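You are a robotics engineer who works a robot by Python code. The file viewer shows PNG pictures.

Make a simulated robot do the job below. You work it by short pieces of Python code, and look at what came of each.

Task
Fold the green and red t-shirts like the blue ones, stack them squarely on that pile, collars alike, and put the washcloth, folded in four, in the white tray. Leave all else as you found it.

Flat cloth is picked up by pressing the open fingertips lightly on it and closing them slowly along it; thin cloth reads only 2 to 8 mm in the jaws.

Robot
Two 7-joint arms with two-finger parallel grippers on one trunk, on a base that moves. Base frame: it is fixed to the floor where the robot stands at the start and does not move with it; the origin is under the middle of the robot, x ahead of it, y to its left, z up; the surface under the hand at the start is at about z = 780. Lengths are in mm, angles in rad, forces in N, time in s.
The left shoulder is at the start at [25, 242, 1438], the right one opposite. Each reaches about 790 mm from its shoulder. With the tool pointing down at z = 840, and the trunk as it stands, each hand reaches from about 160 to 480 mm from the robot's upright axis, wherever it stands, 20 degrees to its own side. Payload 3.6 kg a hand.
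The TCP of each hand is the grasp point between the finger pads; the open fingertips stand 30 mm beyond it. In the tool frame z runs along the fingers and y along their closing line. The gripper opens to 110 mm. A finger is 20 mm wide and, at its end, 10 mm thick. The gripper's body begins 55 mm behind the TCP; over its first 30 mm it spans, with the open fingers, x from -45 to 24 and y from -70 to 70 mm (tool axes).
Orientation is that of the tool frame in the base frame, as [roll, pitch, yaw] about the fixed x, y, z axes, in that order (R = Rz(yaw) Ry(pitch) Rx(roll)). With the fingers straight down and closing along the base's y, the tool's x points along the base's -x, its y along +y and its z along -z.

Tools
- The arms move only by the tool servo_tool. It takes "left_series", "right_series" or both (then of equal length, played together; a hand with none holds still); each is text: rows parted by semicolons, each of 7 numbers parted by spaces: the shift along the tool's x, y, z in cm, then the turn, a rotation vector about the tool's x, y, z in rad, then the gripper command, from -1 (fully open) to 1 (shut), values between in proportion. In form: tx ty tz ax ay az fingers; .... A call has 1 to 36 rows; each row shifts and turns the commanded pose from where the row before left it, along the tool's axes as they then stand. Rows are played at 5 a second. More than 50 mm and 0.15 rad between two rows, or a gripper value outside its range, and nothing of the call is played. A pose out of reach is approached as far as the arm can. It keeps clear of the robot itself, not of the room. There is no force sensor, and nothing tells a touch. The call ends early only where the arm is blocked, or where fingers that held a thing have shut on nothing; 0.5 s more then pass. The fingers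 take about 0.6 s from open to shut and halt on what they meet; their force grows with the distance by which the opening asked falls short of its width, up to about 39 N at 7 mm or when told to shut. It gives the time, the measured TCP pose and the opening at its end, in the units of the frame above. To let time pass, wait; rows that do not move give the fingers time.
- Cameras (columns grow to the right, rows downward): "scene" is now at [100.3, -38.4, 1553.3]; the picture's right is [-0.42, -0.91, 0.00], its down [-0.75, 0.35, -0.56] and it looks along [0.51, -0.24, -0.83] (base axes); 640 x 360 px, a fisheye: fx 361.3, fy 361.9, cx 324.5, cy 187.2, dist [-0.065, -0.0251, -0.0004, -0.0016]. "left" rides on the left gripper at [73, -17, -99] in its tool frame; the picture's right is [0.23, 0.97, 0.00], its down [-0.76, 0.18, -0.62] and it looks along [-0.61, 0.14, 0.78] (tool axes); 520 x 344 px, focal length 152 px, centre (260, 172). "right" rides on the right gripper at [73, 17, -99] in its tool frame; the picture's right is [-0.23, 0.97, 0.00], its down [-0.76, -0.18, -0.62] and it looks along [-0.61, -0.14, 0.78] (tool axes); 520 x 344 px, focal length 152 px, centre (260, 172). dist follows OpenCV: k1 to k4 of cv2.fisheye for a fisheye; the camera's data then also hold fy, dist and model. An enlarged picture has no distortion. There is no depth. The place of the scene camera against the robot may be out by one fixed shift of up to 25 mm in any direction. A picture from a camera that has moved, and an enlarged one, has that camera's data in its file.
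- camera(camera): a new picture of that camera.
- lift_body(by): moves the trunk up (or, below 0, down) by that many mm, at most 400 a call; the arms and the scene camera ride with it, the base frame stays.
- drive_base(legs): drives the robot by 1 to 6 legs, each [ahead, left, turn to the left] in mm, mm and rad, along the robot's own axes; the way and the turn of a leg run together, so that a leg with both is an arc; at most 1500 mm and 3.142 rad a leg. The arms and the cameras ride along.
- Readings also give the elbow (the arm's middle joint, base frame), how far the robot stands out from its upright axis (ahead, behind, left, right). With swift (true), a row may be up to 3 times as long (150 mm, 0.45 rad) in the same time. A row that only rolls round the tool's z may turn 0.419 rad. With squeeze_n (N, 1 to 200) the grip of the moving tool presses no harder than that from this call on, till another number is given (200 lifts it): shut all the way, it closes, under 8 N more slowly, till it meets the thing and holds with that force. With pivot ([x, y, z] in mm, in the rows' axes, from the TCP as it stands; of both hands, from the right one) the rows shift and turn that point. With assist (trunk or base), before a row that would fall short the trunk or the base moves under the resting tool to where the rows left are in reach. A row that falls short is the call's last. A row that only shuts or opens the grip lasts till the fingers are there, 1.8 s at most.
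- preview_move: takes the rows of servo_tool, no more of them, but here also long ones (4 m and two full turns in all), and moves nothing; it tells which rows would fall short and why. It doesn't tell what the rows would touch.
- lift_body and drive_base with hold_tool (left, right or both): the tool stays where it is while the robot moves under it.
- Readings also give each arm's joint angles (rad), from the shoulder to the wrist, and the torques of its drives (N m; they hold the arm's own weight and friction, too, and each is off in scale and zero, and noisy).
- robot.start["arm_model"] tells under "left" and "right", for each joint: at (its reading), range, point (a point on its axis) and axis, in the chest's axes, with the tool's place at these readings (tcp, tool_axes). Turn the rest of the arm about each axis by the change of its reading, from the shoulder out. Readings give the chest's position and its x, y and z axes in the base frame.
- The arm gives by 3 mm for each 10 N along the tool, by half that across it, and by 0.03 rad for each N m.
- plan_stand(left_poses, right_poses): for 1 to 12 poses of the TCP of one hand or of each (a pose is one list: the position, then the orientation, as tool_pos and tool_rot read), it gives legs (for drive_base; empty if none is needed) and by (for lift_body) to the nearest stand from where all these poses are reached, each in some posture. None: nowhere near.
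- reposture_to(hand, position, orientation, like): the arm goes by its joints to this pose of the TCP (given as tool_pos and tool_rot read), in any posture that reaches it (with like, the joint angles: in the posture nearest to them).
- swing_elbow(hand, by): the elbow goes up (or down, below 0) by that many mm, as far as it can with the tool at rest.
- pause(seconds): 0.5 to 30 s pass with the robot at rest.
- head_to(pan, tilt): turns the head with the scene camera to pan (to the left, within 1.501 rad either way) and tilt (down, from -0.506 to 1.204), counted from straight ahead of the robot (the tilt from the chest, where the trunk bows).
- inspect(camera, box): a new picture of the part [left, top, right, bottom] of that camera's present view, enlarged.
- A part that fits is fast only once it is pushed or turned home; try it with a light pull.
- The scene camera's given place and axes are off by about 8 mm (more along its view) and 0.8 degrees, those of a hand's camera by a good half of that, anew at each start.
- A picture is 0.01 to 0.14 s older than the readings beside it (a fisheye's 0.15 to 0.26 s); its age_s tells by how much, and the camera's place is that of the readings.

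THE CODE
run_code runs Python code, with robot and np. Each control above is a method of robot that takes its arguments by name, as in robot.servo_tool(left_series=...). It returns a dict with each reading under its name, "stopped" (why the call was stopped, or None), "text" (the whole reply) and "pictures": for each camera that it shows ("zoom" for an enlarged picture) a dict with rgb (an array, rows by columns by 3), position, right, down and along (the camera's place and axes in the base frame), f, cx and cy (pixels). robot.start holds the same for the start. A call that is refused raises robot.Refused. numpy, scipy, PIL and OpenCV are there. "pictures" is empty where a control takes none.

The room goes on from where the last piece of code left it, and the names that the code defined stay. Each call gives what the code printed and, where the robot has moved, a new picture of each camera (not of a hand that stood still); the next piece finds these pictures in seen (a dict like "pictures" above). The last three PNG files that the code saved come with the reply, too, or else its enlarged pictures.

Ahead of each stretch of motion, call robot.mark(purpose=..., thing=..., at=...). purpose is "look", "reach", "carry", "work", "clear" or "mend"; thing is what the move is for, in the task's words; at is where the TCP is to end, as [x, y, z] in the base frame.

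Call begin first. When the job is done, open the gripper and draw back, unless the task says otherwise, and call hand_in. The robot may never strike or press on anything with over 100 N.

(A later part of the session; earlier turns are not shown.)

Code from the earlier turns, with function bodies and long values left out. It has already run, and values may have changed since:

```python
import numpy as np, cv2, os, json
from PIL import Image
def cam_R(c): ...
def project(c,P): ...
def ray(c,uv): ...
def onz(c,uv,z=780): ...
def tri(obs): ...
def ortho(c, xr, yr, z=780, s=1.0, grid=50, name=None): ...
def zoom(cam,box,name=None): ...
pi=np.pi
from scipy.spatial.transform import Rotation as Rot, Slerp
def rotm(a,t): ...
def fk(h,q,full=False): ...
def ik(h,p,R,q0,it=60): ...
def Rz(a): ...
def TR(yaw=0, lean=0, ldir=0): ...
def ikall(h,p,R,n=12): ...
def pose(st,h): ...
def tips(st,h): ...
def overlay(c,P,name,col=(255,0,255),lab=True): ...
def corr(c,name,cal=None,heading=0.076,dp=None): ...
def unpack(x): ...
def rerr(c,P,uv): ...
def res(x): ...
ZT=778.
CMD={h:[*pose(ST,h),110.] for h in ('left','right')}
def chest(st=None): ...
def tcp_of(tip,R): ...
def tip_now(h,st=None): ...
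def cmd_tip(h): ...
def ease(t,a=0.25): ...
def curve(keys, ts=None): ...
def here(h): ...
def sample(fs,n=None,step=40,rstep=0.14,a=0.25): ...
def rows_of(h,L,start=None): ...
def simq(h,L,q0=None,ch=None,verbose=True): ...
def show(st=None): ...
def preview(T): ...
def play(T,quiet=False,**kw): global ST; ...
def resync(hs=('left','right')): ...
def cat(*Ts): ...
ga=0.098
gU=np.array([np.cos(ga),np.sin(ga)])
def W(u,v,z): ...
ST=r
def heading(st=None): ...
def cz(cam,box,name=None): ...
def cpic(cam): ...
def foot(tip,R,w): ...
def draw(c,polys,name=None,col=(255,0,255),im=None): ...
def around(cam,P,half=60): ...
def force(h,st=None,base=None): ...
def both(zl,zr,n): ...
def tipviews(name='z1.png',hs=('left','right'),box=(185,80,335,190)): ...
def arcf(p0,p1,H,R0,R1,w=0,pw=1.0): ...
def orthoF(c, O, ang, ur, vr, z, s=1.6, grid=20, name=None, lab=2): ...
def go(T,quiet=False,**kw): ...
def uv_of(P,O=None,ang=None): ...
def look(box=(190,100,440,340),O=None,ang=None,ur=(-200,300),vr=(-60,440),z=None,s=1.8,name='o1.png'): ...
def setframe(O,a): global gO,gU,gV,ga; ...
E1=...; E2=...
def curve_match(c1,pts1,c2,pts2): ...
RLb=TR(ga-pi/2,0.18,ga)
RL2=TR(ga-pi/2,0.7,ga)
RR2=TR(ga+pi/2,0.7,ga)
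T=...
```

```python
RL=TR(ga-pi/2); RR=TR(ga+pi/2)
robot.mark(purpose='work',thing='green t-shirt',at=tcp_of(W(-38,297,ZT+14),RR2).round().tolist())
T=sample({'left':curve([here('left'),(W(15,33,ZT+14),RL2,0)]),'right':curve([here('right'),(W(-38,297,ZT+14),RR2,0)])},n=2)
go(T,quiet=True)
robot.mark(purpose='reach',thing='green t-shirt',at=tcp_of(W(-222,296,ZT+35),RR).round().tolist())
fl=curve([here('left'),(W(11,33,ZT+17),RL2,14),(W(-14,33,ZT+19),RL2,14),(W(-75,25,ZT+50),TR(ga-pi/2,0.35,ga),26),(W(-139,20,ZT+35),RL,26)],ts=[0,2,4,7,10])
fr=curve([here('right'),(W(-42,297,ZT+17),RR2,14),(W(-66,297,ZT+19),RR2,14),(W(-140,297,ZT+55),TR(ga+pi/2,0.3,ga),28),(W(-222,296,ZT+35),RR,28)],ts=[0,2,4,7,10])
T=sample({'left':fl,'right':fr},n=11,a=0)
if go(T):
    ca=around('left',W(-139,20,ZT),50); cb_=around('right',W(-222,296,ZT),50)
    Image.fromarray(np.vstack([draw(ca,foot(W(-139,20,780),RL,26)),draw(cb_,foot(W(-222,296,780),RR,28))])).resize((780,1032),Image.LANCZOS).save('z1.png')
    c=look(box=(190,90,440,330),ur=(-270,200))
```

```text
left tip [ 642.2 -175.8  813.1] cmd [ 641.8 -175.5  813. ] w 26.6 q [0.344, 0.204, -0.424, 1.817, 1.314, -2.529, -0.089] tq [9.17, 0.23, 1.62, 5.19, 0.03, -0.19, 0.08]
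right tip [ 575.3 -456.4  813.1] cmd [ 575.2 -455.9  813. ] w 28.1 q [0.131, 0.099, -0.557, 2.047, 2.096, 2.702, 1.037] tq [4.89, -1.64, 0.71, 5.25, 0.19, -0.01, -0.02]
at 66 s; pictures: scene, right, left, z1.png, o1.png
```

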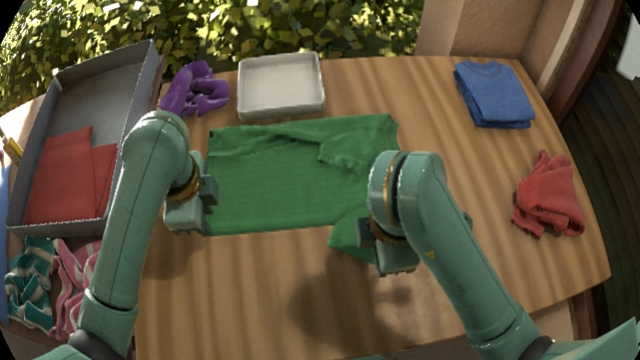

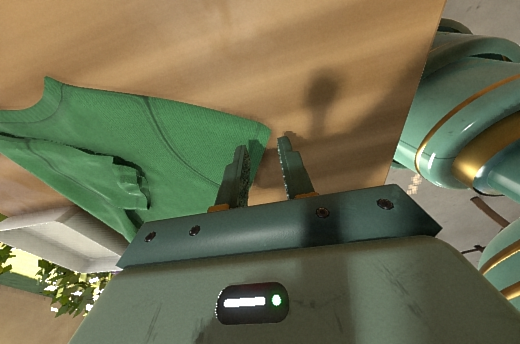

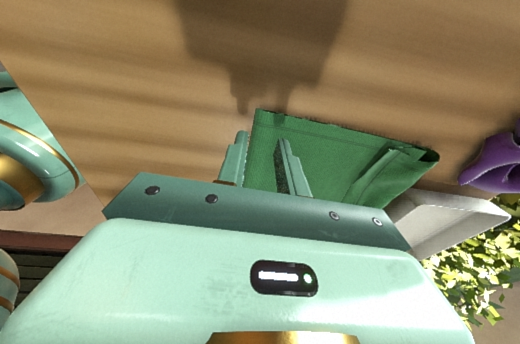

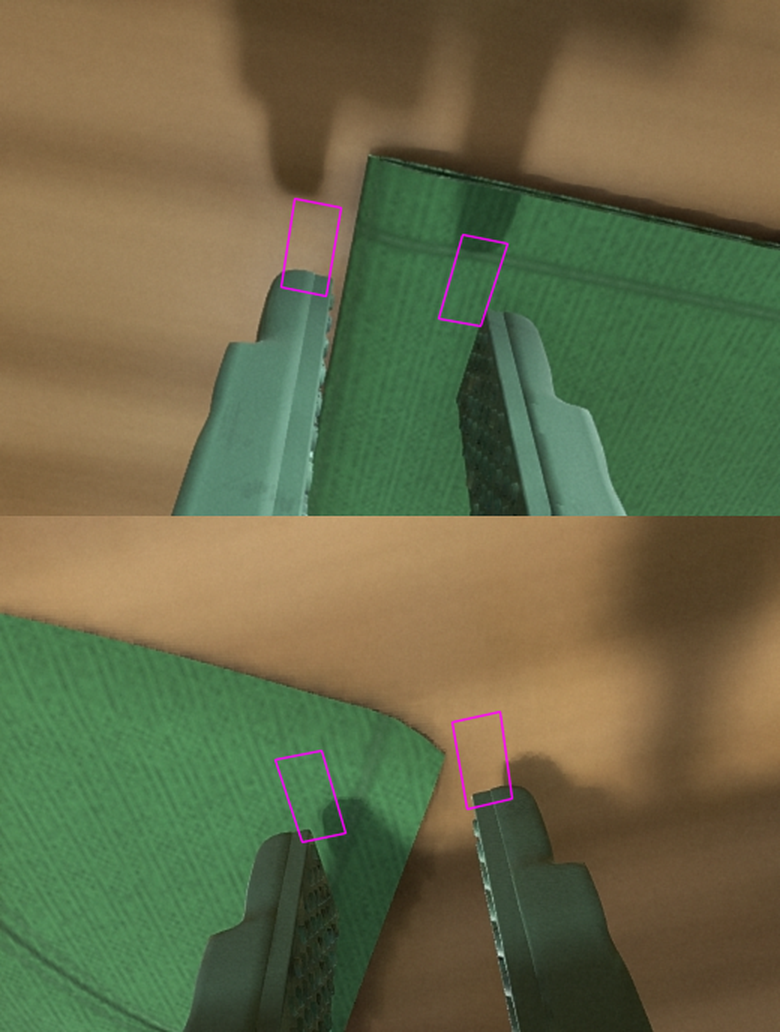

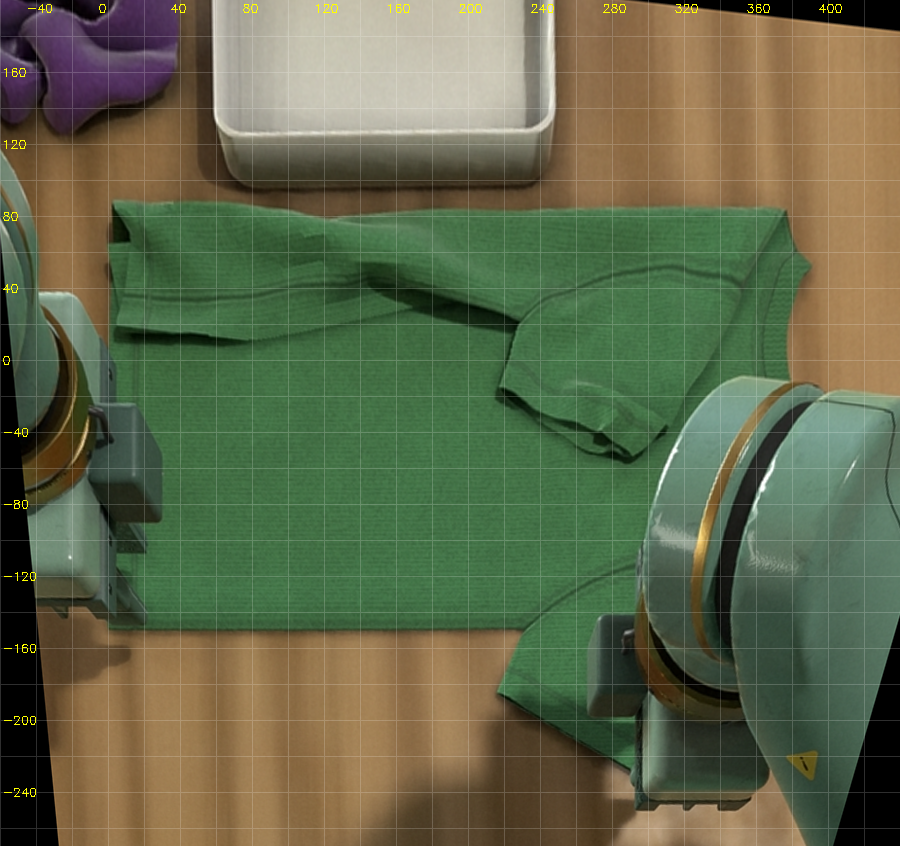

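```python
ZP=779.2
def pinchL(tip,R,w0,dirv,keep=0.5):
    # slow close; the tool follows along dirv so that one finger stays put
    ws=list(np.arange(w0-6,5,-6))+[0]
    return [(np.asarray(tip)+np.asarray(dirv)*keep*(w0-max(w,2)),R,w) for w in ws+[0]]
def pad(T):
    n=max(len(L) for L in T.values()); return {h:L+[L[-1]]*(n-len(L)) for h,L in T.items()}
U3=np.r_[gU,0]
robot.mark(purpose='reach',thing='green t-shirt',at=tcp_of(W(-220,298,ZP),RR).round().tolist())
T=sample({'left':curve([here('left'),(W(-138,19,ZP),RL,26.6)]),'right':curve([here('right'),(W(-220,298,ZP),RR,28)])},n=4)
T=cat(T,pad({'left':pinchL(W(-138,19,ZP),RL,26.6,U3),'right':pinchL(W(-220,298,ZP),RR,28,U3)}))
if go(T):
    tipviews('z1.png',box=(215,95,315,165))
```

```text
left tip [ 655.  -174.   780.5] cmd [ 655.  -173.7  779.2] w 3.0 q [0.368, 0.223, -0.468, 1.682, 1.154, -2.283, -0.264] tq [7.88, 1.25, 1.53, 4.44, -0.13, 0.03, 0.04]
right tip [ 589.7 -457.   781.2] cmd [ 590.2 -457.   779.2] w 2.6 q [0.087, 0.002, -0.443, 1.92, 2.196, 2.449, 1.084] tq [3.84, -1.21, 1.24, 3.58, -0.34, -0.31, -0.05]
at 68 s; pictures: scene, right, left, z1.png
```

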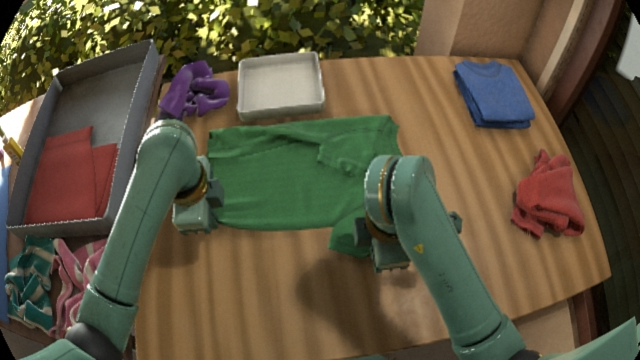

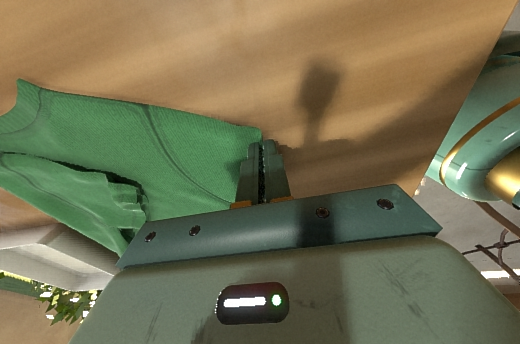

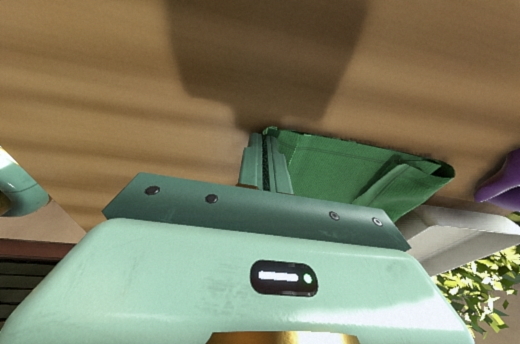

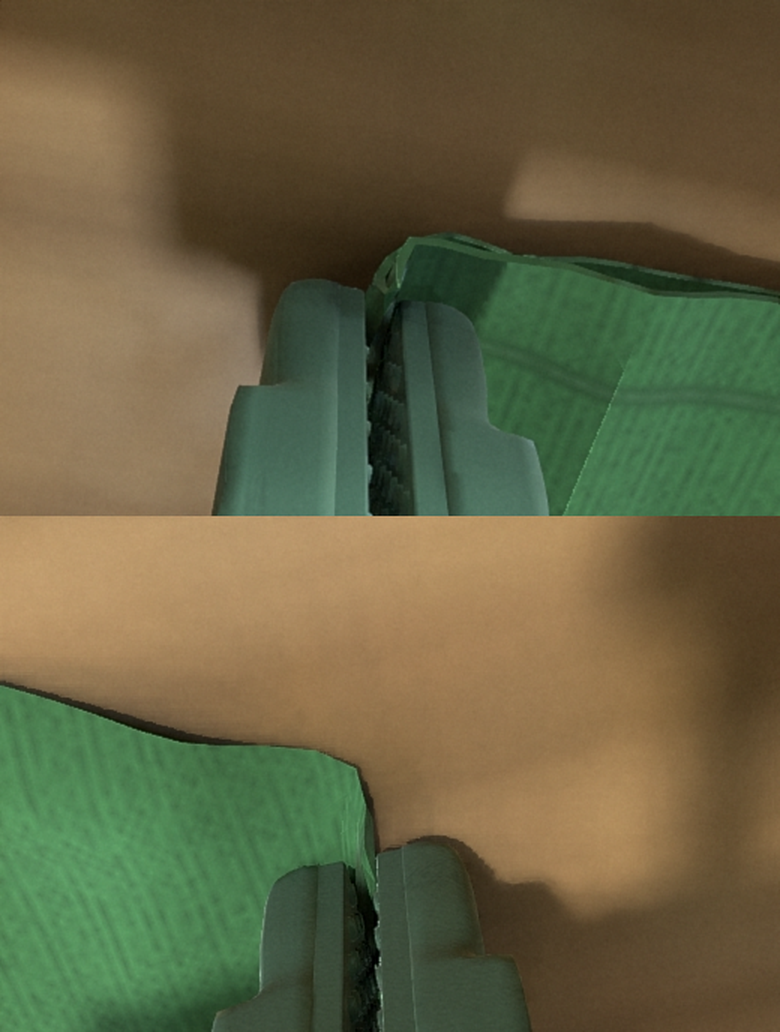

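```python
ul,vl=uv_of(cmd_tip('left')); ur_,vr_=uv_of(cmd_tip('right')); print(ul,vl,ur_,vr_)
robot.mark(purpose='work',thing='green t-shirt',at=tcp_of(W(ur_-88,vr_,ZT+25),RR).round().tolist())
T=sample({'left':curve([here('left'),(W(ul-10,vl,ZT+10),RL,0),(W(ul-90,vl,ZT+14),RL,0)]),'right':curve([here('right'),(W(ur_-10,vr_,ZT+10),RR,0),(W(ur_-89,vr_,ZT+18),RR,0)])},n=7)
for h in T: simq(h,T[h])
if go(T):
    c=look(box=(190,110,440,350),ur=(-320,120))
```

```text
-125.69999999999997 18.999999999999993 -206.99999999999994 298.0
left worst 0.0 min [ 0.12  0.22 -0.46  1.7   1.17 -2.46 -0.24] max [ 0.36  0.28 -0.45  2.03  1.23 -2.31 -0.07] end [ 0.12  0.28 -0.46  2.03  1.23 -2.46 -0.07]
right worst 0.0 min [-0.12  0.01 -0.57  1.93  2.08  2.47  1.08] max [ 0.09  0.1  -0.45  2.19  2.18  2.56  1.13] end [-0.12  0.1  -0.57  2.19  2.08  2.55  1.13]
left tip [ 565.5 -178.   791.4] cmd [ 565.1 -179.   792. ] w 3.0 q [0.117, 0.288, -0.468, 2.032, 1.218, -2.442, -0.077] tq [5.55, 0.95, 1.47, 5.54, 0.05, -0.18, 0.08]
right tip [ 500.6 -461.9  795.5] cmd [ 501.4 -462.2  796. ] w 2.6 q [-0.133, 0.098, -0.574, 2.194, 2.086, 2.532, 1.141] tq [2.6, -1.05, 0.32, 5.84, -0.01, 0.05, -0.02]
at 70 s; pictures: scene, right, left, o1.png
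```

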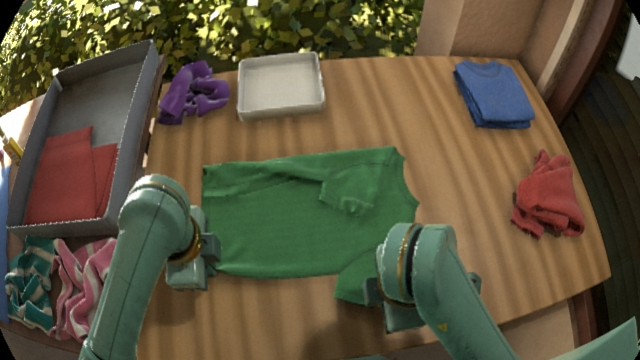

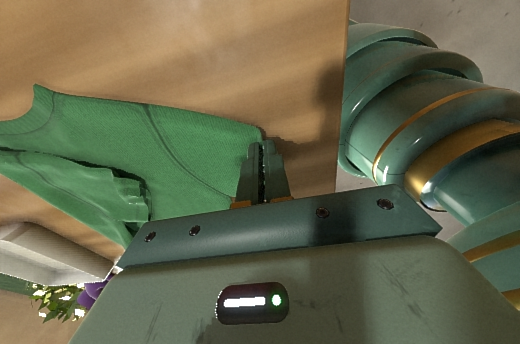

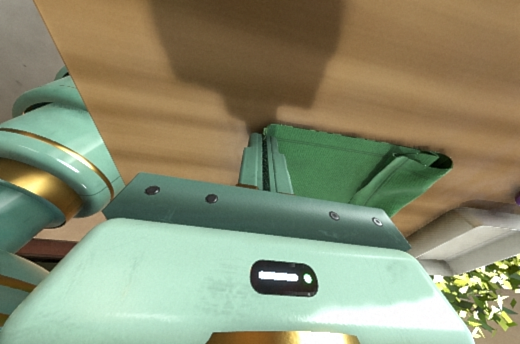

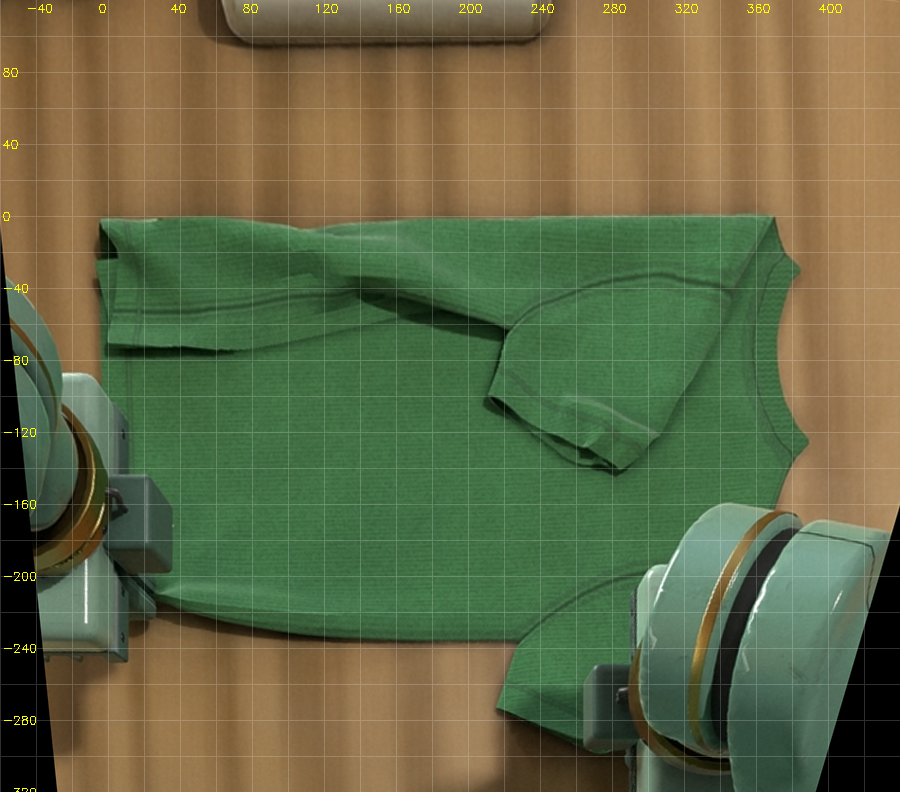

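```python
RL3=TR(ga-pi/2,0.5,ga+pi); RR3=TR(ga+pi/2,0.45,ga+pi)
robot.mark(purpose='work',thing='green t-shirt',at=tcp_of(W(-58,296,ZT+20),RR3).round().tolist())
def arck(h,p1,H,R1,R0=None,lag=0.25):
    p0=cmd_tip(h); p1=np.array(p1,float); R0=CMD[h][1]; sl=Slerp([0,1],Rot.from_matrix([R0,R1]))
    def f(s):
        s=min(max(s,0),1); k=(1-np.cos(pi*s))/2
        return (p0+(p1-p0)*k+np.array([0,0,H*np.sin(pi*s)]),sl(min(1,max(0,(s-lag)/(1-lag)))).as_matrix(),0)
    return f
T=sample({'left':arck('left',W(-128,18,ZT+15),28,RL3),'right':arck('right',W(-58,296,ZT+20),95,RR3,lag=0.45)},n=14,a=0.15)
for h in T: simq(h,T[h])
if go(T):
    tipviews('z1.png',box=(160,50,360,180)); c=look(box=(190,110,440,350),ur=(-320,120))
```

```text
left worst 0.0 min [ 0.12  0.15 -0.59  1.12  1.24 -2.83 -0.06] max [ 0.71  0.31 -0.42  2.04  1.93 -2.46  0.31] end [ 0.71  0.15 -0.55  1.12  1.89 -2.83  0.15]
right worst 0.0 min [-0.11 -0.1  -0.96  0.53  1.99  2.28  1.06] max [ 1.    0.44 -0.53  2.27  2.83  2.8   1.61] end [ 1.   -0.1  -0.53  0.53  2.83  2.28  1.11]
left tip [ 654.1 -172.7  792.9] cmd [ 652.6 -172.8  793. ] w 3.0 q [0.829, 0.291, -0.888, 1.127, 1.944, -2.464, -0.016] tq [12.98, 0.77, 3.93, 4.12, 0.11, -0.07, 0.02]
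right tip [ 739.2 -446.6  798.6] cmd [ 738.9 -446.2  798. ] w 2.2 q [0.956, -0.152, -0.283, 0.569, 2.513, 2.363, 1.002] tq [11.33, -1.55, 0.8, 5.95, 0.01, 0.18, 0.02]
at 74 s; pictures: scene, right, left, z1.png, o1.png
```

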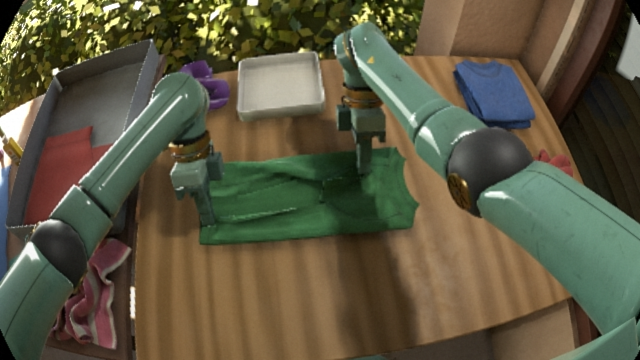

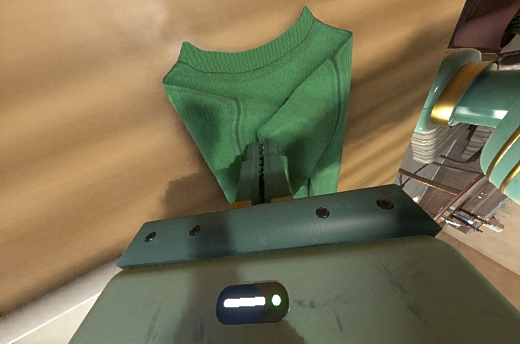

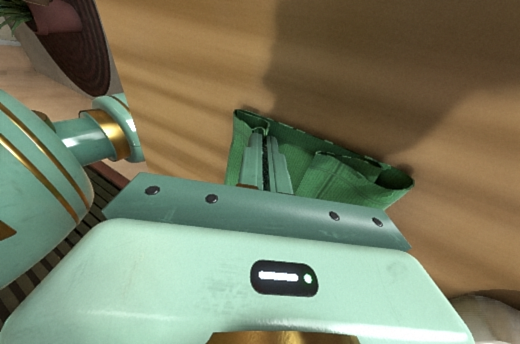

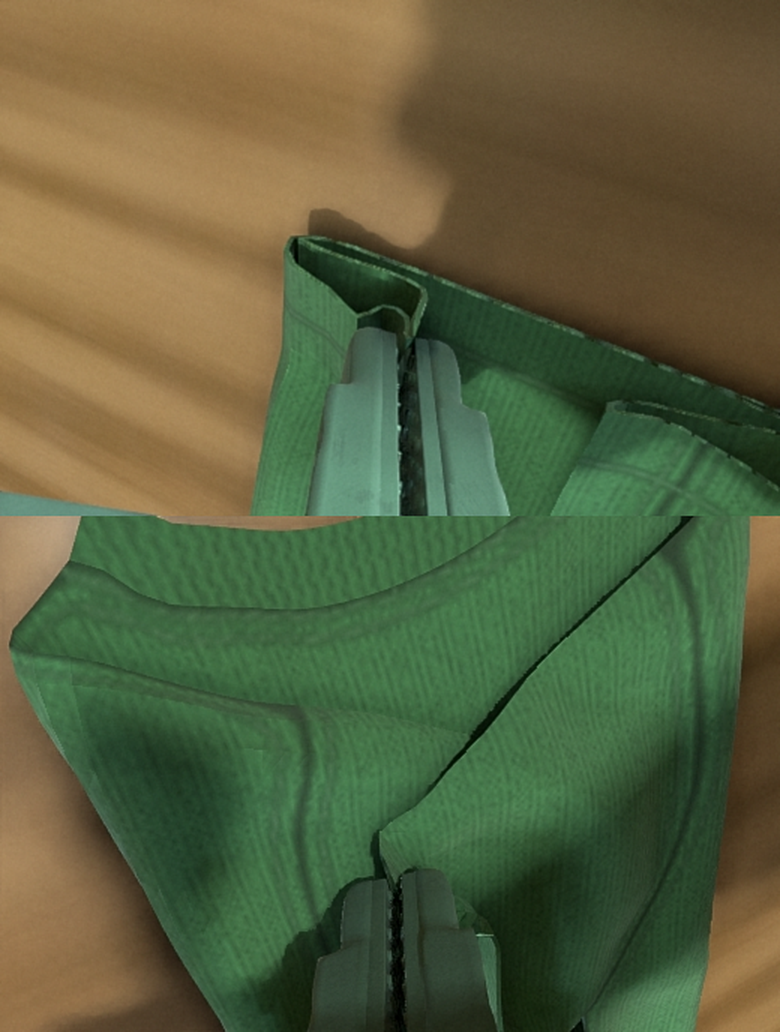

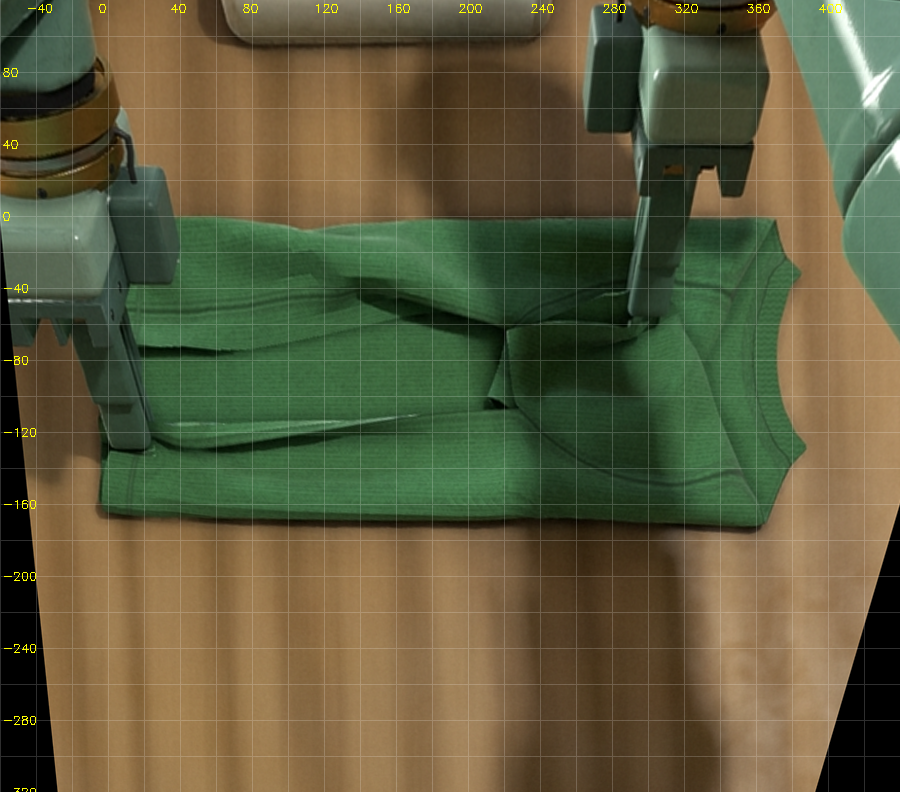

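```python
def base(st=None):
    st=st or ST; return np.array(st['robot x, y, heading'][:2],float),heading(st)
def Bp(x,y,z,st=None):
    b,a=base(st); return np.r_[b+Rz(a)[:2,:2]@[x,y],z]
def pv(keysL,keysR,step=120,rstep=0.45):
    T=sample({'left':curve([here('left')]+keysL,ts=range(len(keysL)+1)),'right':curve([here('right')]+keysR,ts=range(len(keysR)+1))},step=step,rstep=rstep,a=0)
    return len(T['left']),preview(T)
hd=heading()
def TV(h,lean=0,spl=0,a=None):
    # closing along the heading, camera outside; lean: tips away from the robot; spl: wrist leaning outward
    a=hd if a is None else a; s=1 if h=='left' else -1
    return rotm([np.sin(a),-np.cos(a),0],lean)@TR(a-s*pi/2,spl,a-s*pi/2)
for sep,spl in ((130,0),(130,0.15),(130,0.3)):
  for x,lean in ((450,0),(560,0),(590,0),(300,0),(260,0),(300,0.3),(340,0.5)):
    kl=[(Bp(450,sep/2,830),TV('left',0,spl),0),(Bp(x,sep/2,790),TV('left',lean,spl),0)]
    kr=[(Bp(450,-sep/2,830),TV('right',0,spl),0),(Bp(x,-sep/2,790),TV('right',lean,spl),0)]
    n,t=pv(kl,kr); print(sep,spl,x,lean,n,t[:230].replace('\n',' | '))
```

```text
130 0 450 0 3 every row is in reach
130 0 560 0 3 every row is in reach
130 0 590 0 4 left hand would fall short: row 4 (row 4: the arm is stretched; short by 6.0 mm and 0.0 rad; the last pose is in reach with the trunk moved by -100.0 mm; with assist the robot looks for a place from which the rows are in reach) | ri
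130 0 300 0 4 every row is in reach
130 0 260 0 5 every row is in reach
130 0 300 0.3 4 every row is in reach
130 0 340 0.5 3 every row is in reach
130 0.15 450 0 3 every row is in reach
130 0.15 560 0 3 every row is in reach
130 0.15 590 0 4 every row is in reach
130 0.15 300 0 4 every row is in reach
130 0.15 260 0 5 every row is in reach
130 0.15 300 0.3 4 every row is in reach
130 0.15 340 0.5 3 every row is in reach
130 0.3 450 0 3 every row is in reach
130 0.3 560 0 3 every row is in reach
130 0.3 590 0 4 every row is in reach
130 0.3 300 0 4 every row is in reach
130 0.3 260 0 5 every row is in reach
130 0.3 300 0.3 4 every row is in reach
130 0.3 340 0.5 3 every row is in reach
at 74 s; pictures: scene
```

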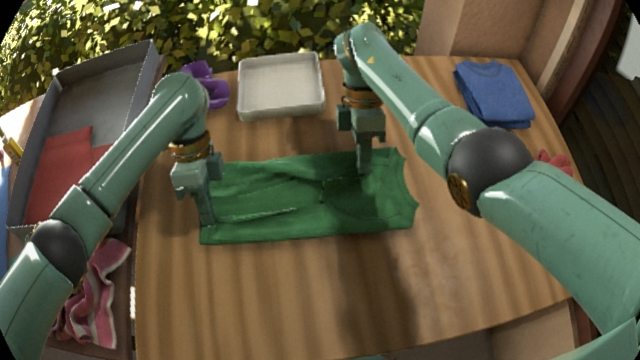

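```python
print(ST['left_tool_pos'],ST['right_tool_pos'],ST['time'])
for sep,spl in ((130,0.25),):
  for x,lean in ((600,0),(615,0),(240,0),(220,0),(240,0.2),(240,0.4),(220,0.3),(260,0.5)):
    kl=[(Bp(450,sep/2,830),TV('left',0,spl),0),(Bp(x,sep/2,790),TV('left',lean,spl),0)]
    kr=[(Bp(450,-sep/2,830),TV('right',0,spl),0),(Bp(x,-sep/2,790),TV('right',lean,spl),0)]
    n,t=pv(kl,kr); print(sep,spl,x,lean,n,t[:200].replace('\n',' | '))
# is arm-against-arm tested at all?
n,t=pv([(Bp(450,20,830),TV('left'),0)],[(Bp(450,-20,830),TV('right'),0)]); print('40 apart',t[:300])
n,t=pv([(Bp(450,50,830),TV('left'),0)],[(Bp(450,-50,830),TV('right'),0)]); print('100 apart',t[:300])
```

```text
[668.3, -171.9, 819.3] [752.2, -445.9, 825.6] 73.3
130 0.25 600 0 4 left hand would fall short: row 4 (row 4: the arm is stretched; short by 4.0 mm and 0.0 rad; the last pose is in reach with the trunk moved by -100.0 mm; with assist the robot looks for a place from w
130 0.25 615 0 4 left hand would fall short: row 4 (row 4: the arm is stretched; short by 18.0 mm and 0.0 rad; the last pose is in reach with the trunk moved by -100.0 mm; with assist the robot looks for a place from 
130 0.25 240 0 6 every row is in reach
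130 0.25 220 0 6 every row is in reach
130 0.25 240 0.2 6 every row is in reach
130 0.25 240 0.4 6 right hand would fall short: row 6 (row 6: the arm would meet the robot's body; short by 22.0 mm and 0.035 rad; the last pose is in reach with the trunk moved by 50.0 mm; with assist the robot looks f
130 0.25 220 0.3 6 right hand would fall short: row 6 (row 6: the arm would meet the robot's body; short by 30.0 mm and 0.035 rad; the last pose is in reach with the trunk moved by 50.0 mm; with assist the robot looks f
130 0.25 260 0.5 5 right hand would fall short: row 5 (row 5: the arm would meet the robot's body; short by 11.0 mm and 0.017 rad; another posture of the arm reaches the last pose; with assist the robot looks for a plac
40 apart left hand would fall short: row 2 (row 2: the arm would meet the other arm; short by 35.0 mm and 0.105 rad; another posture of the arm reaches the last pose; with assist the robot looks for a place from which the rows are in reach)
right hand would fall short: row 2 (row 2: the arm would meet the ot
100 apart every row is in reach
at 74 s; pictures: scene
```

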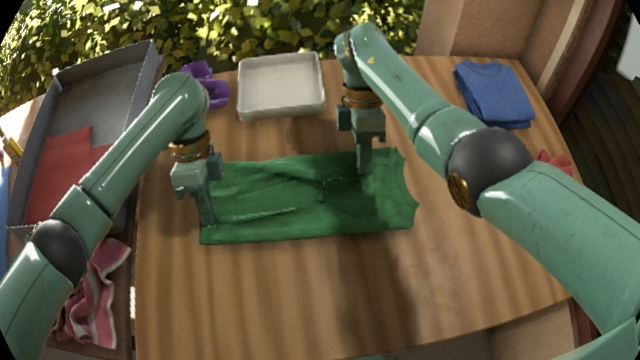

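```python
robot.mark(purpose='work',thing='green t-shirt',at=tcp_of(W(-46,296,ZT+17),RR3).round().tolist())
RR4=TR(ga+pi/2,0.38,ga+pi); RR5=TR(ga+pi/2,0.22,ga+pi)
T=sample({'left':curve([here('left'),(W(-126,18,ZT+13),RL3,0)]),'right':curve([here('right'),(W(-46,296,ZT+17),RR4,0)])},n=1)
fl=curve([(W(-126,18,ZT+13),RL3,0),(W(-122,18,ZT+15),RL3,14),(W(-100,19,ZT+16),TR(ga-pi/2,0.35,ga+pi),14),(W(-88,24,ZT+42),RL,30),(W(-84,28,ZT+38),RL,70)],ts=[0,2,4,6,8])
fr=curve([(W(-46,296,ZT+17),RR4,0),(W(-43,296,ZT+19),RR4,14),(W(-24,296,ZT+19),RR5,14),(W(-45,315,ZT+48),RR,30),(W(-84,335,ZT+38),RR,70)],ts=[0,2,4,6,8])
T=cat(T,sample({'left':fl,'right':fr},n=9,a=0))
if go(T):
    tipviews('z1.png',box=(130,20,390,190)); c=look(box=(190,110,440,350),ur=(-320,120))
```

```text
Traceback (most recent call last):
  File "code51", line 8, in <module>
    if go(T):
       ~~^^^
  File "code22", line 8, in go
    return play(T,quiet,**kw)
  File "code15", line 58, in play
    r=robot.servo_tool(**{h+'_series':rows_of(h,L[i:i+36]) for h,L in T.items()},**kw); ST=r
Refused: row 7 steps farther than a row can; nothing moved
at 74 s; pictures: scene
```

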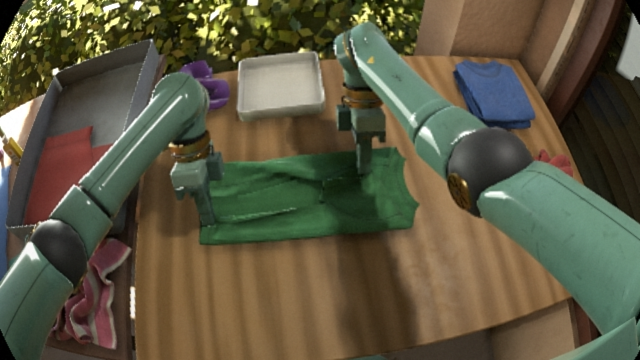

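```python
def sample(fs,n=1,step=46,rstep=0.145,a=0.25):
    for m in range(n or 1,300):
        s=ease(np.arange(m+1)/m,a) if a>0 else np.arange(m+1)/m
        out={h:[f(float(x)) for x in s] for h,f in fs.items()}
        if all(np.linalg.norm(tcp_of(B[0],B[1])-tcp_of(A[0],A[1]))<=step and Rot.from_matrix(A[1].T@B[1]).magnitude()<=rstep for L in out.values() for A,B in zip(L[:-1],L[1:])):
            return {h:L[1:] for h,L in out.items()}
T=sample({'left':curve([here('left'),(W(-126,18,ZT+13),RL3,0)]),'right':curve([here('right'),(W(-46,296,ZT+17),RR4,0)])},n=1)
T=cat(T,sample({'left':fl,'right':fr},n=9,a=0))
if go(T):
    tipviews('z1.png',box=(130,20,390,190)); c=look(box=(190,110,440,350),ur=(-320,120))
```

```text
left tip [ 697.4 -180.1  815.6] cmd [ 697.1 -180.2  816. ] w 69.6 q [0.691, 0.401, -0.815, 1.585, 1.431, -2.142, -0.094] tq [11.99, 1.73, 4.29, 4.53, -0.05, -0.04, 0.0]
right tip [ 715.1 -487.3  817. ] cmd [ 715.2 -486.7  816. ] w 69.6 q [0.471, 0.075, -0.382, 1.604, 2.396, 2.471, 1.033] tq [8.19, -0.58, 1.83, 5.97, 0.09, 0.07, 0.01]
at 76 s; pictures: scene, right, left, z1.png, o1.png
```

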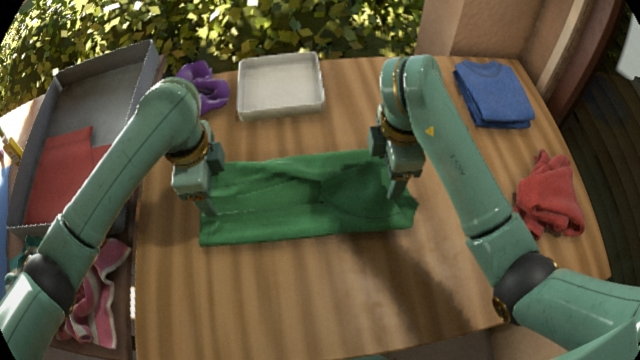

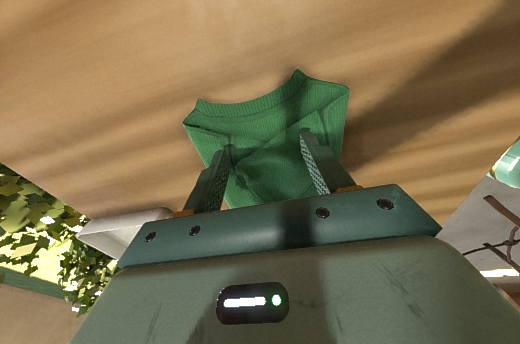

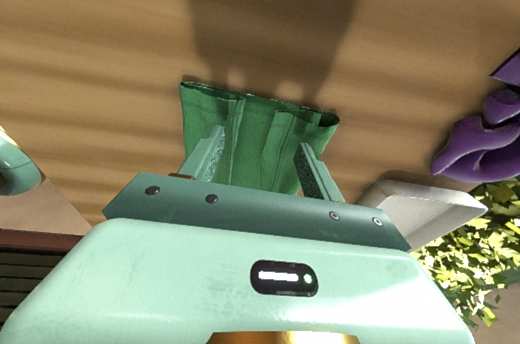

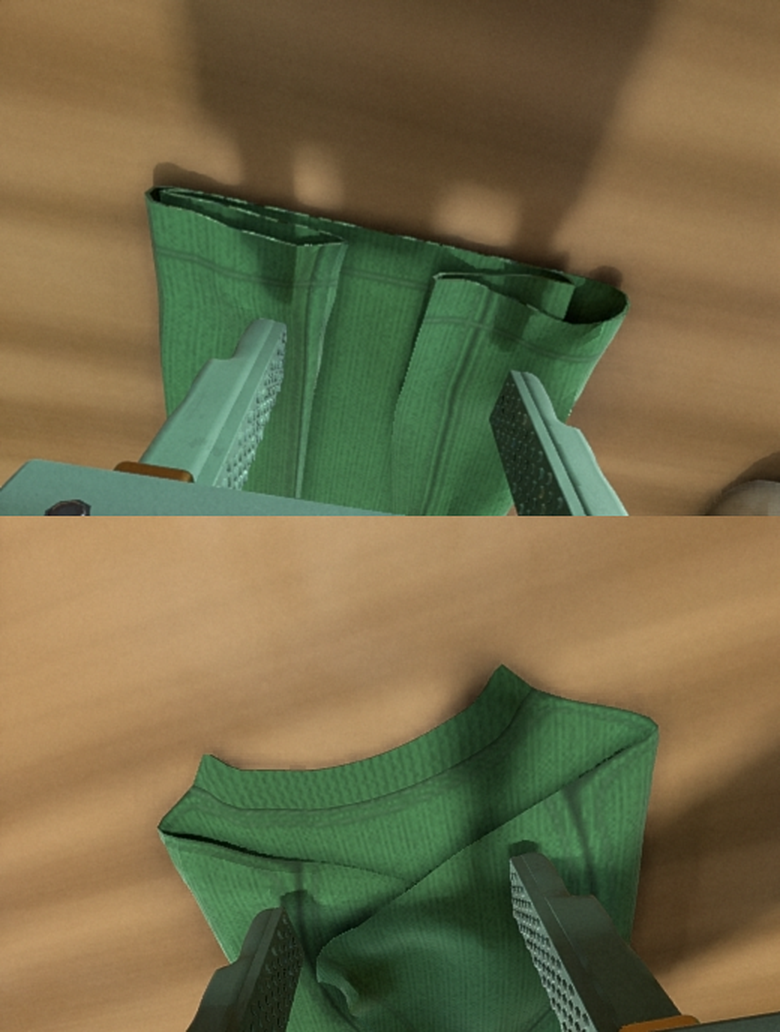

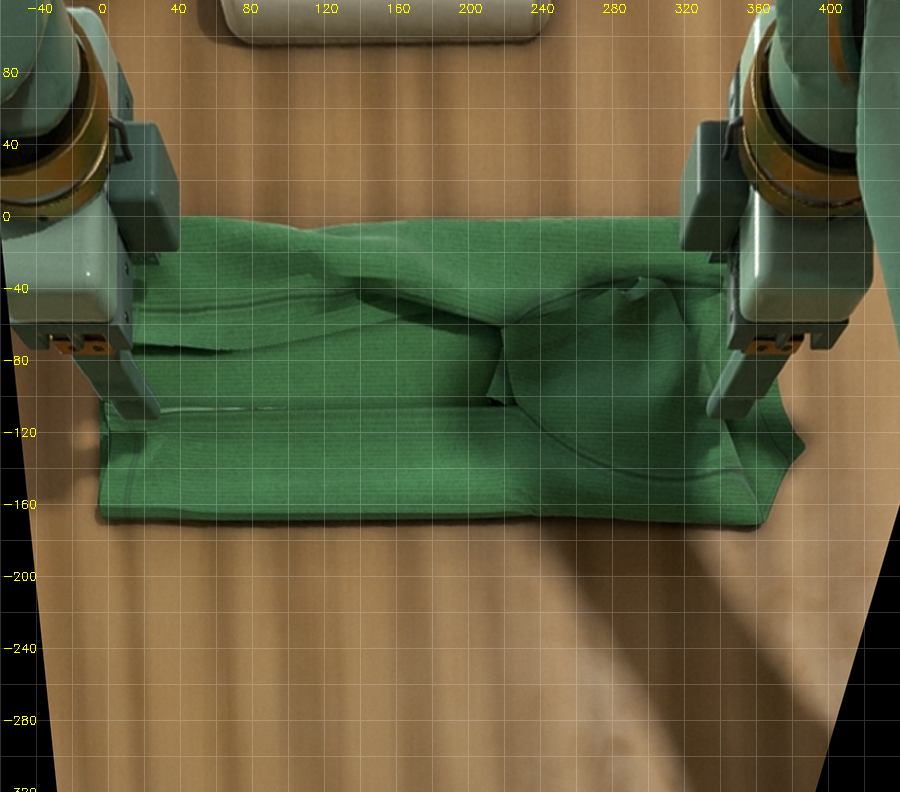

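```python
def turn_on_table(pl,pr,Rl,Rr,C1,dang,w,z=779.0,stretch=1.5,tfrac=0.65):
    C0=(pl+pr)/2
    def mk(p,R):
        def f(s):
            k=min(1,s/tfrac); k=k*k*(3-2*k); d=(p-C0); d=d*(1+stretch*min(1,3*s)/np.linalg.norm(d))
            q=C0+(C1-C0)*k+Rz(dang*s)@d; q[2]=z
            return (q,Rz(dang*s)@R,w)
        return f
    return sample({'left':mk(pl,Rl),'right':mk(pr,Rr)},n=15,a=0.15)
pl=W(-84,28,779); pr=W(-84,335,779); dang=hd-pi/2-ga
T1=sample({'left':curve([here('left'),(pl,RL,76)]),'right':curve([here('right'),(pr,RR,76)])},n=4)
T2=turn_on_table(pl,pr,RL,RR,Bp(401,0,779),dang,76)
T=cat(T1,T2); print(len(T['left']))
for h in T: simq(h,T[h])
print(preview(T))
```

```text
19
left worst 4.2 min [ 0.65 -0.36 -1.02  0.09  1.15 -2.12 -2.26] max [ 1.18  0.39 -0.82  1.57  1.41 -1.4  -0.11] end [ 1.18 -0.36 -0.97  0.09  1.15 -1.4  -2.26]
right worst 0.0 min [-0.28 -0.37 -0.57  1.5   1.87  2.19  1.04] max [ 0.46  0.06 -0.3   2.03  2.42  2.44  2.74] end [-0.24 -0.37 -0.57  1.9   1.87  2.2   2.74]
right hand would fall short: row 17 (row 17: the arm would meet the robot's body; short by 9.0 mm and 0.052 rad; another posture of the arm reaches the last pose; with assist the robot looks for a place from which the rows are in reach)
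at 76 s; pictures: scene
```

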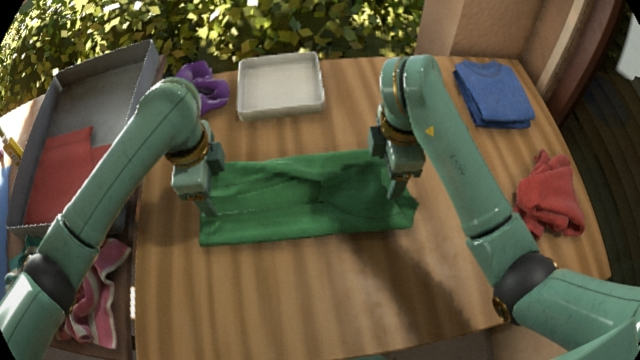

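```python
pl=W(-84,50,779); pr=W(-84,318,779); RRp=Rz(0.65)@RR
T1=sample({'left':curve([here('left'),(pl+[0,0,22],RL,76),(pl,RL,76)],ts=[0,3,5]),'right':curve([here('right'),(pr+[0,0,22],Rz(0.4)@RR,76),(pr,RRp,76)],ts=[0,3,5])},n=5,a=0.05)
C1=Bp(585-5-184,0,779)
T2=turn_on_table(pl,pr,RL,RRp,C1,dang,76)
T=cat(T1,T2); print(len(T['left']))
for h in T: simq(h,T[h])
robot.mark(purpose='work',thing='green t-shirt',at=tcp_of(T['right'][-1][0],T['right'][-1][1]).round().tolist())
if go(T):
    setframe(Bp(585,0,0),hd-pi/2)
    c=cz('scene',[170,90,430,350],'z1.png')
    orthoF(c,base()[0],hd,(150,680),(-250,250),ZT+4,s=1.6,name='o1.png')
```

```text
20
left worst 0.0 min [ 0.67 -0.14 -1.06  0.66  1.23 -2.14 -1.93] max [ 1.02  0.38 -0.83  1.57  1.42 -1.66 -0.08] end [ 1.02 -0.14 -1.06  0.66  1.23 -1.66 -1.93]
right worst 0.0 min [-0.16 -0.32 -0.59  1.47  1.9   2.23  0.62] max [ 0.49  0.09 -0.41  1.99  2.6   2.44  2.11] end [-0.16 -0.32 -0.59  1.87  1.9   2.26  2.11]
NOT PLAYED: right hand would fall short: row 18 (row 18: the arm would meet the robot's body; short by 8.0 mm and 0.052 rad; another posture of the arm reaches the last pose; with assist the robot looks for a place from which the rows are in reach)
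at 76 s; pictures: scene
```

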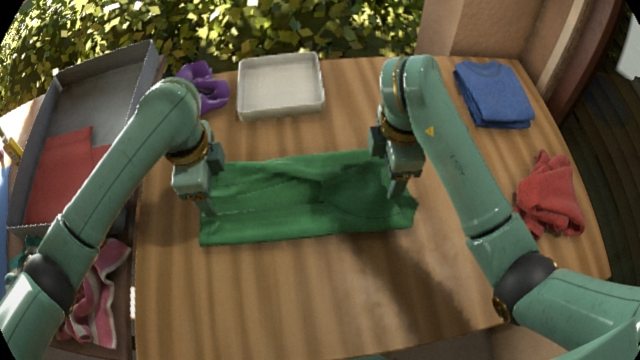

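```python
def variant(vl,vr,yo,dy,dd=0,tfrac=0.65):
    pl=W(-84,vl,779); pr=W(-84,vr,779); RRp=Rz(yo)@RR
    T1=sample({'left':curve([here('left'),(pl+[0,0,22],RL,76),(pl,RL,76)],ts=[0,3,5]),'right':curve([here('right'),(pr+[0,0,22],Rz(yo*0.6)@RR,76),(pr,RRp,76)],ts=[0,3,5])},n=4,a=0.05)
    return cat(T1,turn_on_table(pl,pr,RL,RRp,Bp(585-5-(vl+vr)/2,dy,779),dang+dd,76,tfrac=tfrac))
for a in [(50,318,0,-30),(50,318,0.65,-30),(50,300,0,-20),(50,300,0.65,0),(50,300,0.3,-20),(50,318,0.3,-45),(50,280,0,0),(50,290,0,-20)]:
    print(a,preview(variant(*a))[:140])
```

```text
(50, 318, 0, -30) right hand would fall short: row 17 (row 17: the arm would meet the robot's body; short by 7.0 mm and 0.052 rad; another posture of the arm 
(50, 318, 0.65, -30) every row is in reach
(50, 300, 0, -20) right hand would fall short: row 17 (row 17: the arm would meet the robot's body; short by 7.0 mm and 0.052 rad; another posture of the arm 
(50, 300, 0.65, 0) every row is in reach
(50, 300, 0.3, -20) every row is in reach
(50, 318, 0.3, -45) every row is in reach
(50, 280, 0, 0) right hand would fall short: row 16 (row 16: the arm would meet the robot's body; short by 14.0 mm and 0.122 rad; another posture of the arm
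(50, 290, 0, -20) right hand would fall short: row 17 (row 17: the arm would meet the robot's body; short by 6.0 mm and 0.052 rad; another posture of the arm
at 76 s; pictures: scene
```

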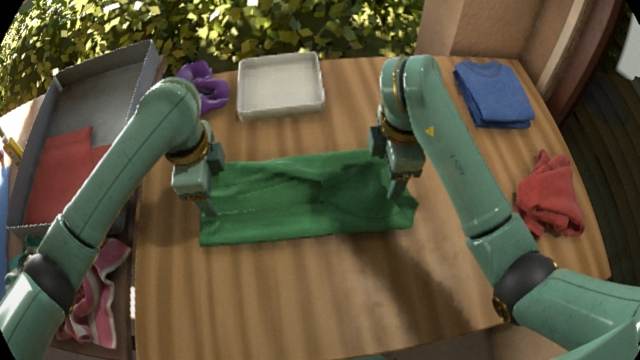

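```python
T=variant(50,300,0.65,0)
if go(T):
    setframe(Bp(585,0,0),hd-pi/2)
    c=cz('scene',[170,90,430,350],'z1.png')
    tipviews('z2.png',box=(130,20,390,190))
```

```text
left tip [ 779.7 -330.7  781.9] cmd [ 779.2 -330.3  779. ] w 75.8 q [1.023, -0.136, -1.065, 0.681, 1.232, -1.667, -1.915] tq [11.98, -2.98, 1.73, 3.3, 0.08, 0.26, -0.03]
right tip [ 528.5 -350.4  784.3] cmd [ 526.9 -349.4  779. ] w 75.8 q [0.14, -0.051, -0.836, 1.841, 2.185, 2.44, 2.379] tq [0.79, -4.49, -1.43, 0.48, 1.57, 0.41, -0.03]
at 81 s; pictures: scene, right, left, z1.png, z2.png
```

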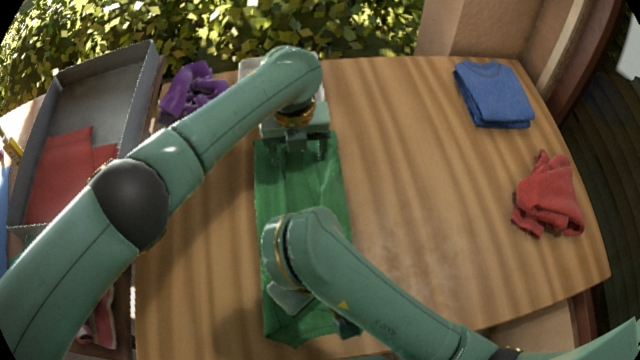

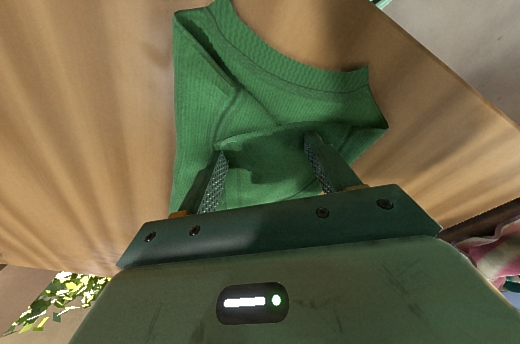

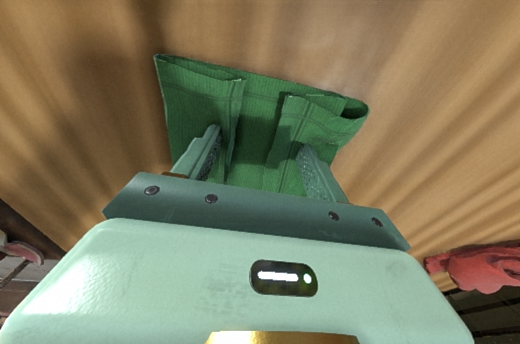

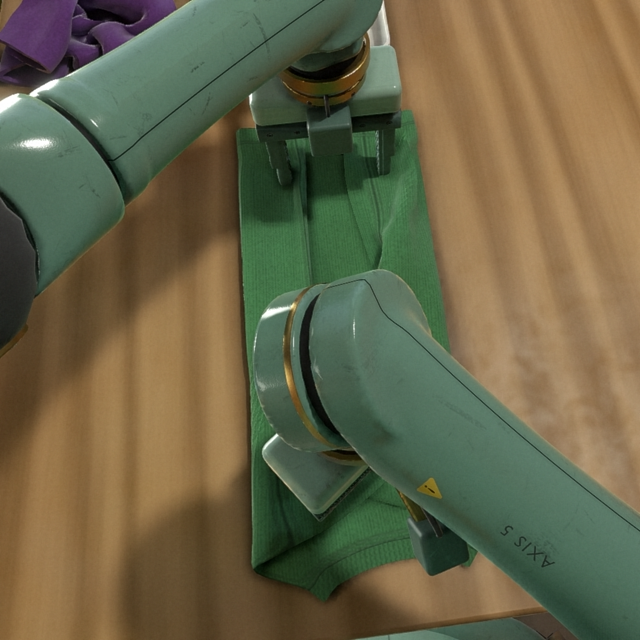

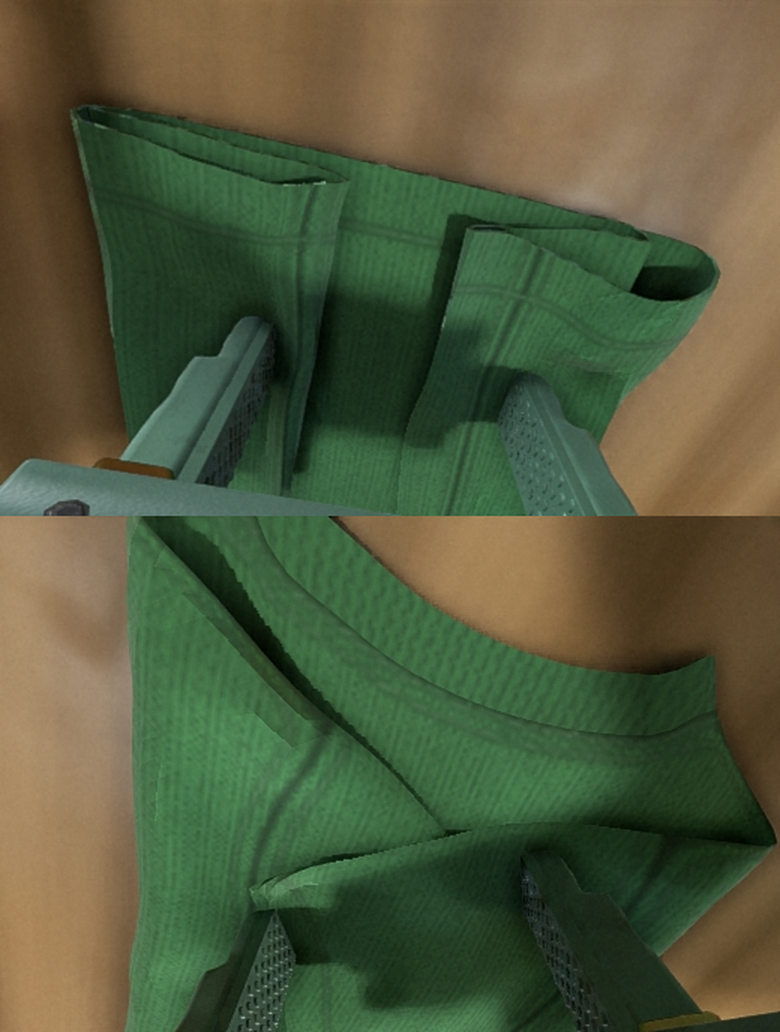

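```python
def rb(P,st=None):
    b,a=base(st); return (Rz(-a)[:2,:2]@(np.asarray(P)[:2]-b)).round(1)
cl=cz('left',[130,20,390,190]); cr=cz('right',[130,0,400,178],'z1.png')
for nm,p in dict(hemL=(76/1.5,106/1.5),hemmid=(400/1.5,168/1.5),hemR=(700/1.5,248/1.5)).items(): print(nm,rb(onz(cl,p,781)))
for nm,p in dict(shL=(251,565),colL=(324,601)).items(): print(nm,rb(onz(c,p,782)))
cr0=corr(seen['right'],'right')
for nm,p in dict(shR=(174,12),shL=(388,127),colL=(367,68)).items(): print(nm,rb(onz(cr0,p,782)))
for nm,p in dict(hemL=(237,129),hemR=(412,111),sideL=(245,350),sideR=(444,320)).items(): print(nm,rb(onz(c,p,784)))
```

```text
hemL [583.2  85.6]
hemmid [587.5  10.7]
hemR [587.3 -72.4]
shL [218.3  85.9]
colL [190.   38.4]
shR [218.3 -86.4]
shL [214.7  87.7]
colL [191.6  37.4]
hemL [587.4  84.6]
hemR [587.1 -77.2]
sideL [372.7  84.5]
sideR [377.7 -73.1]
at 81 s; pictures: z1.png
```

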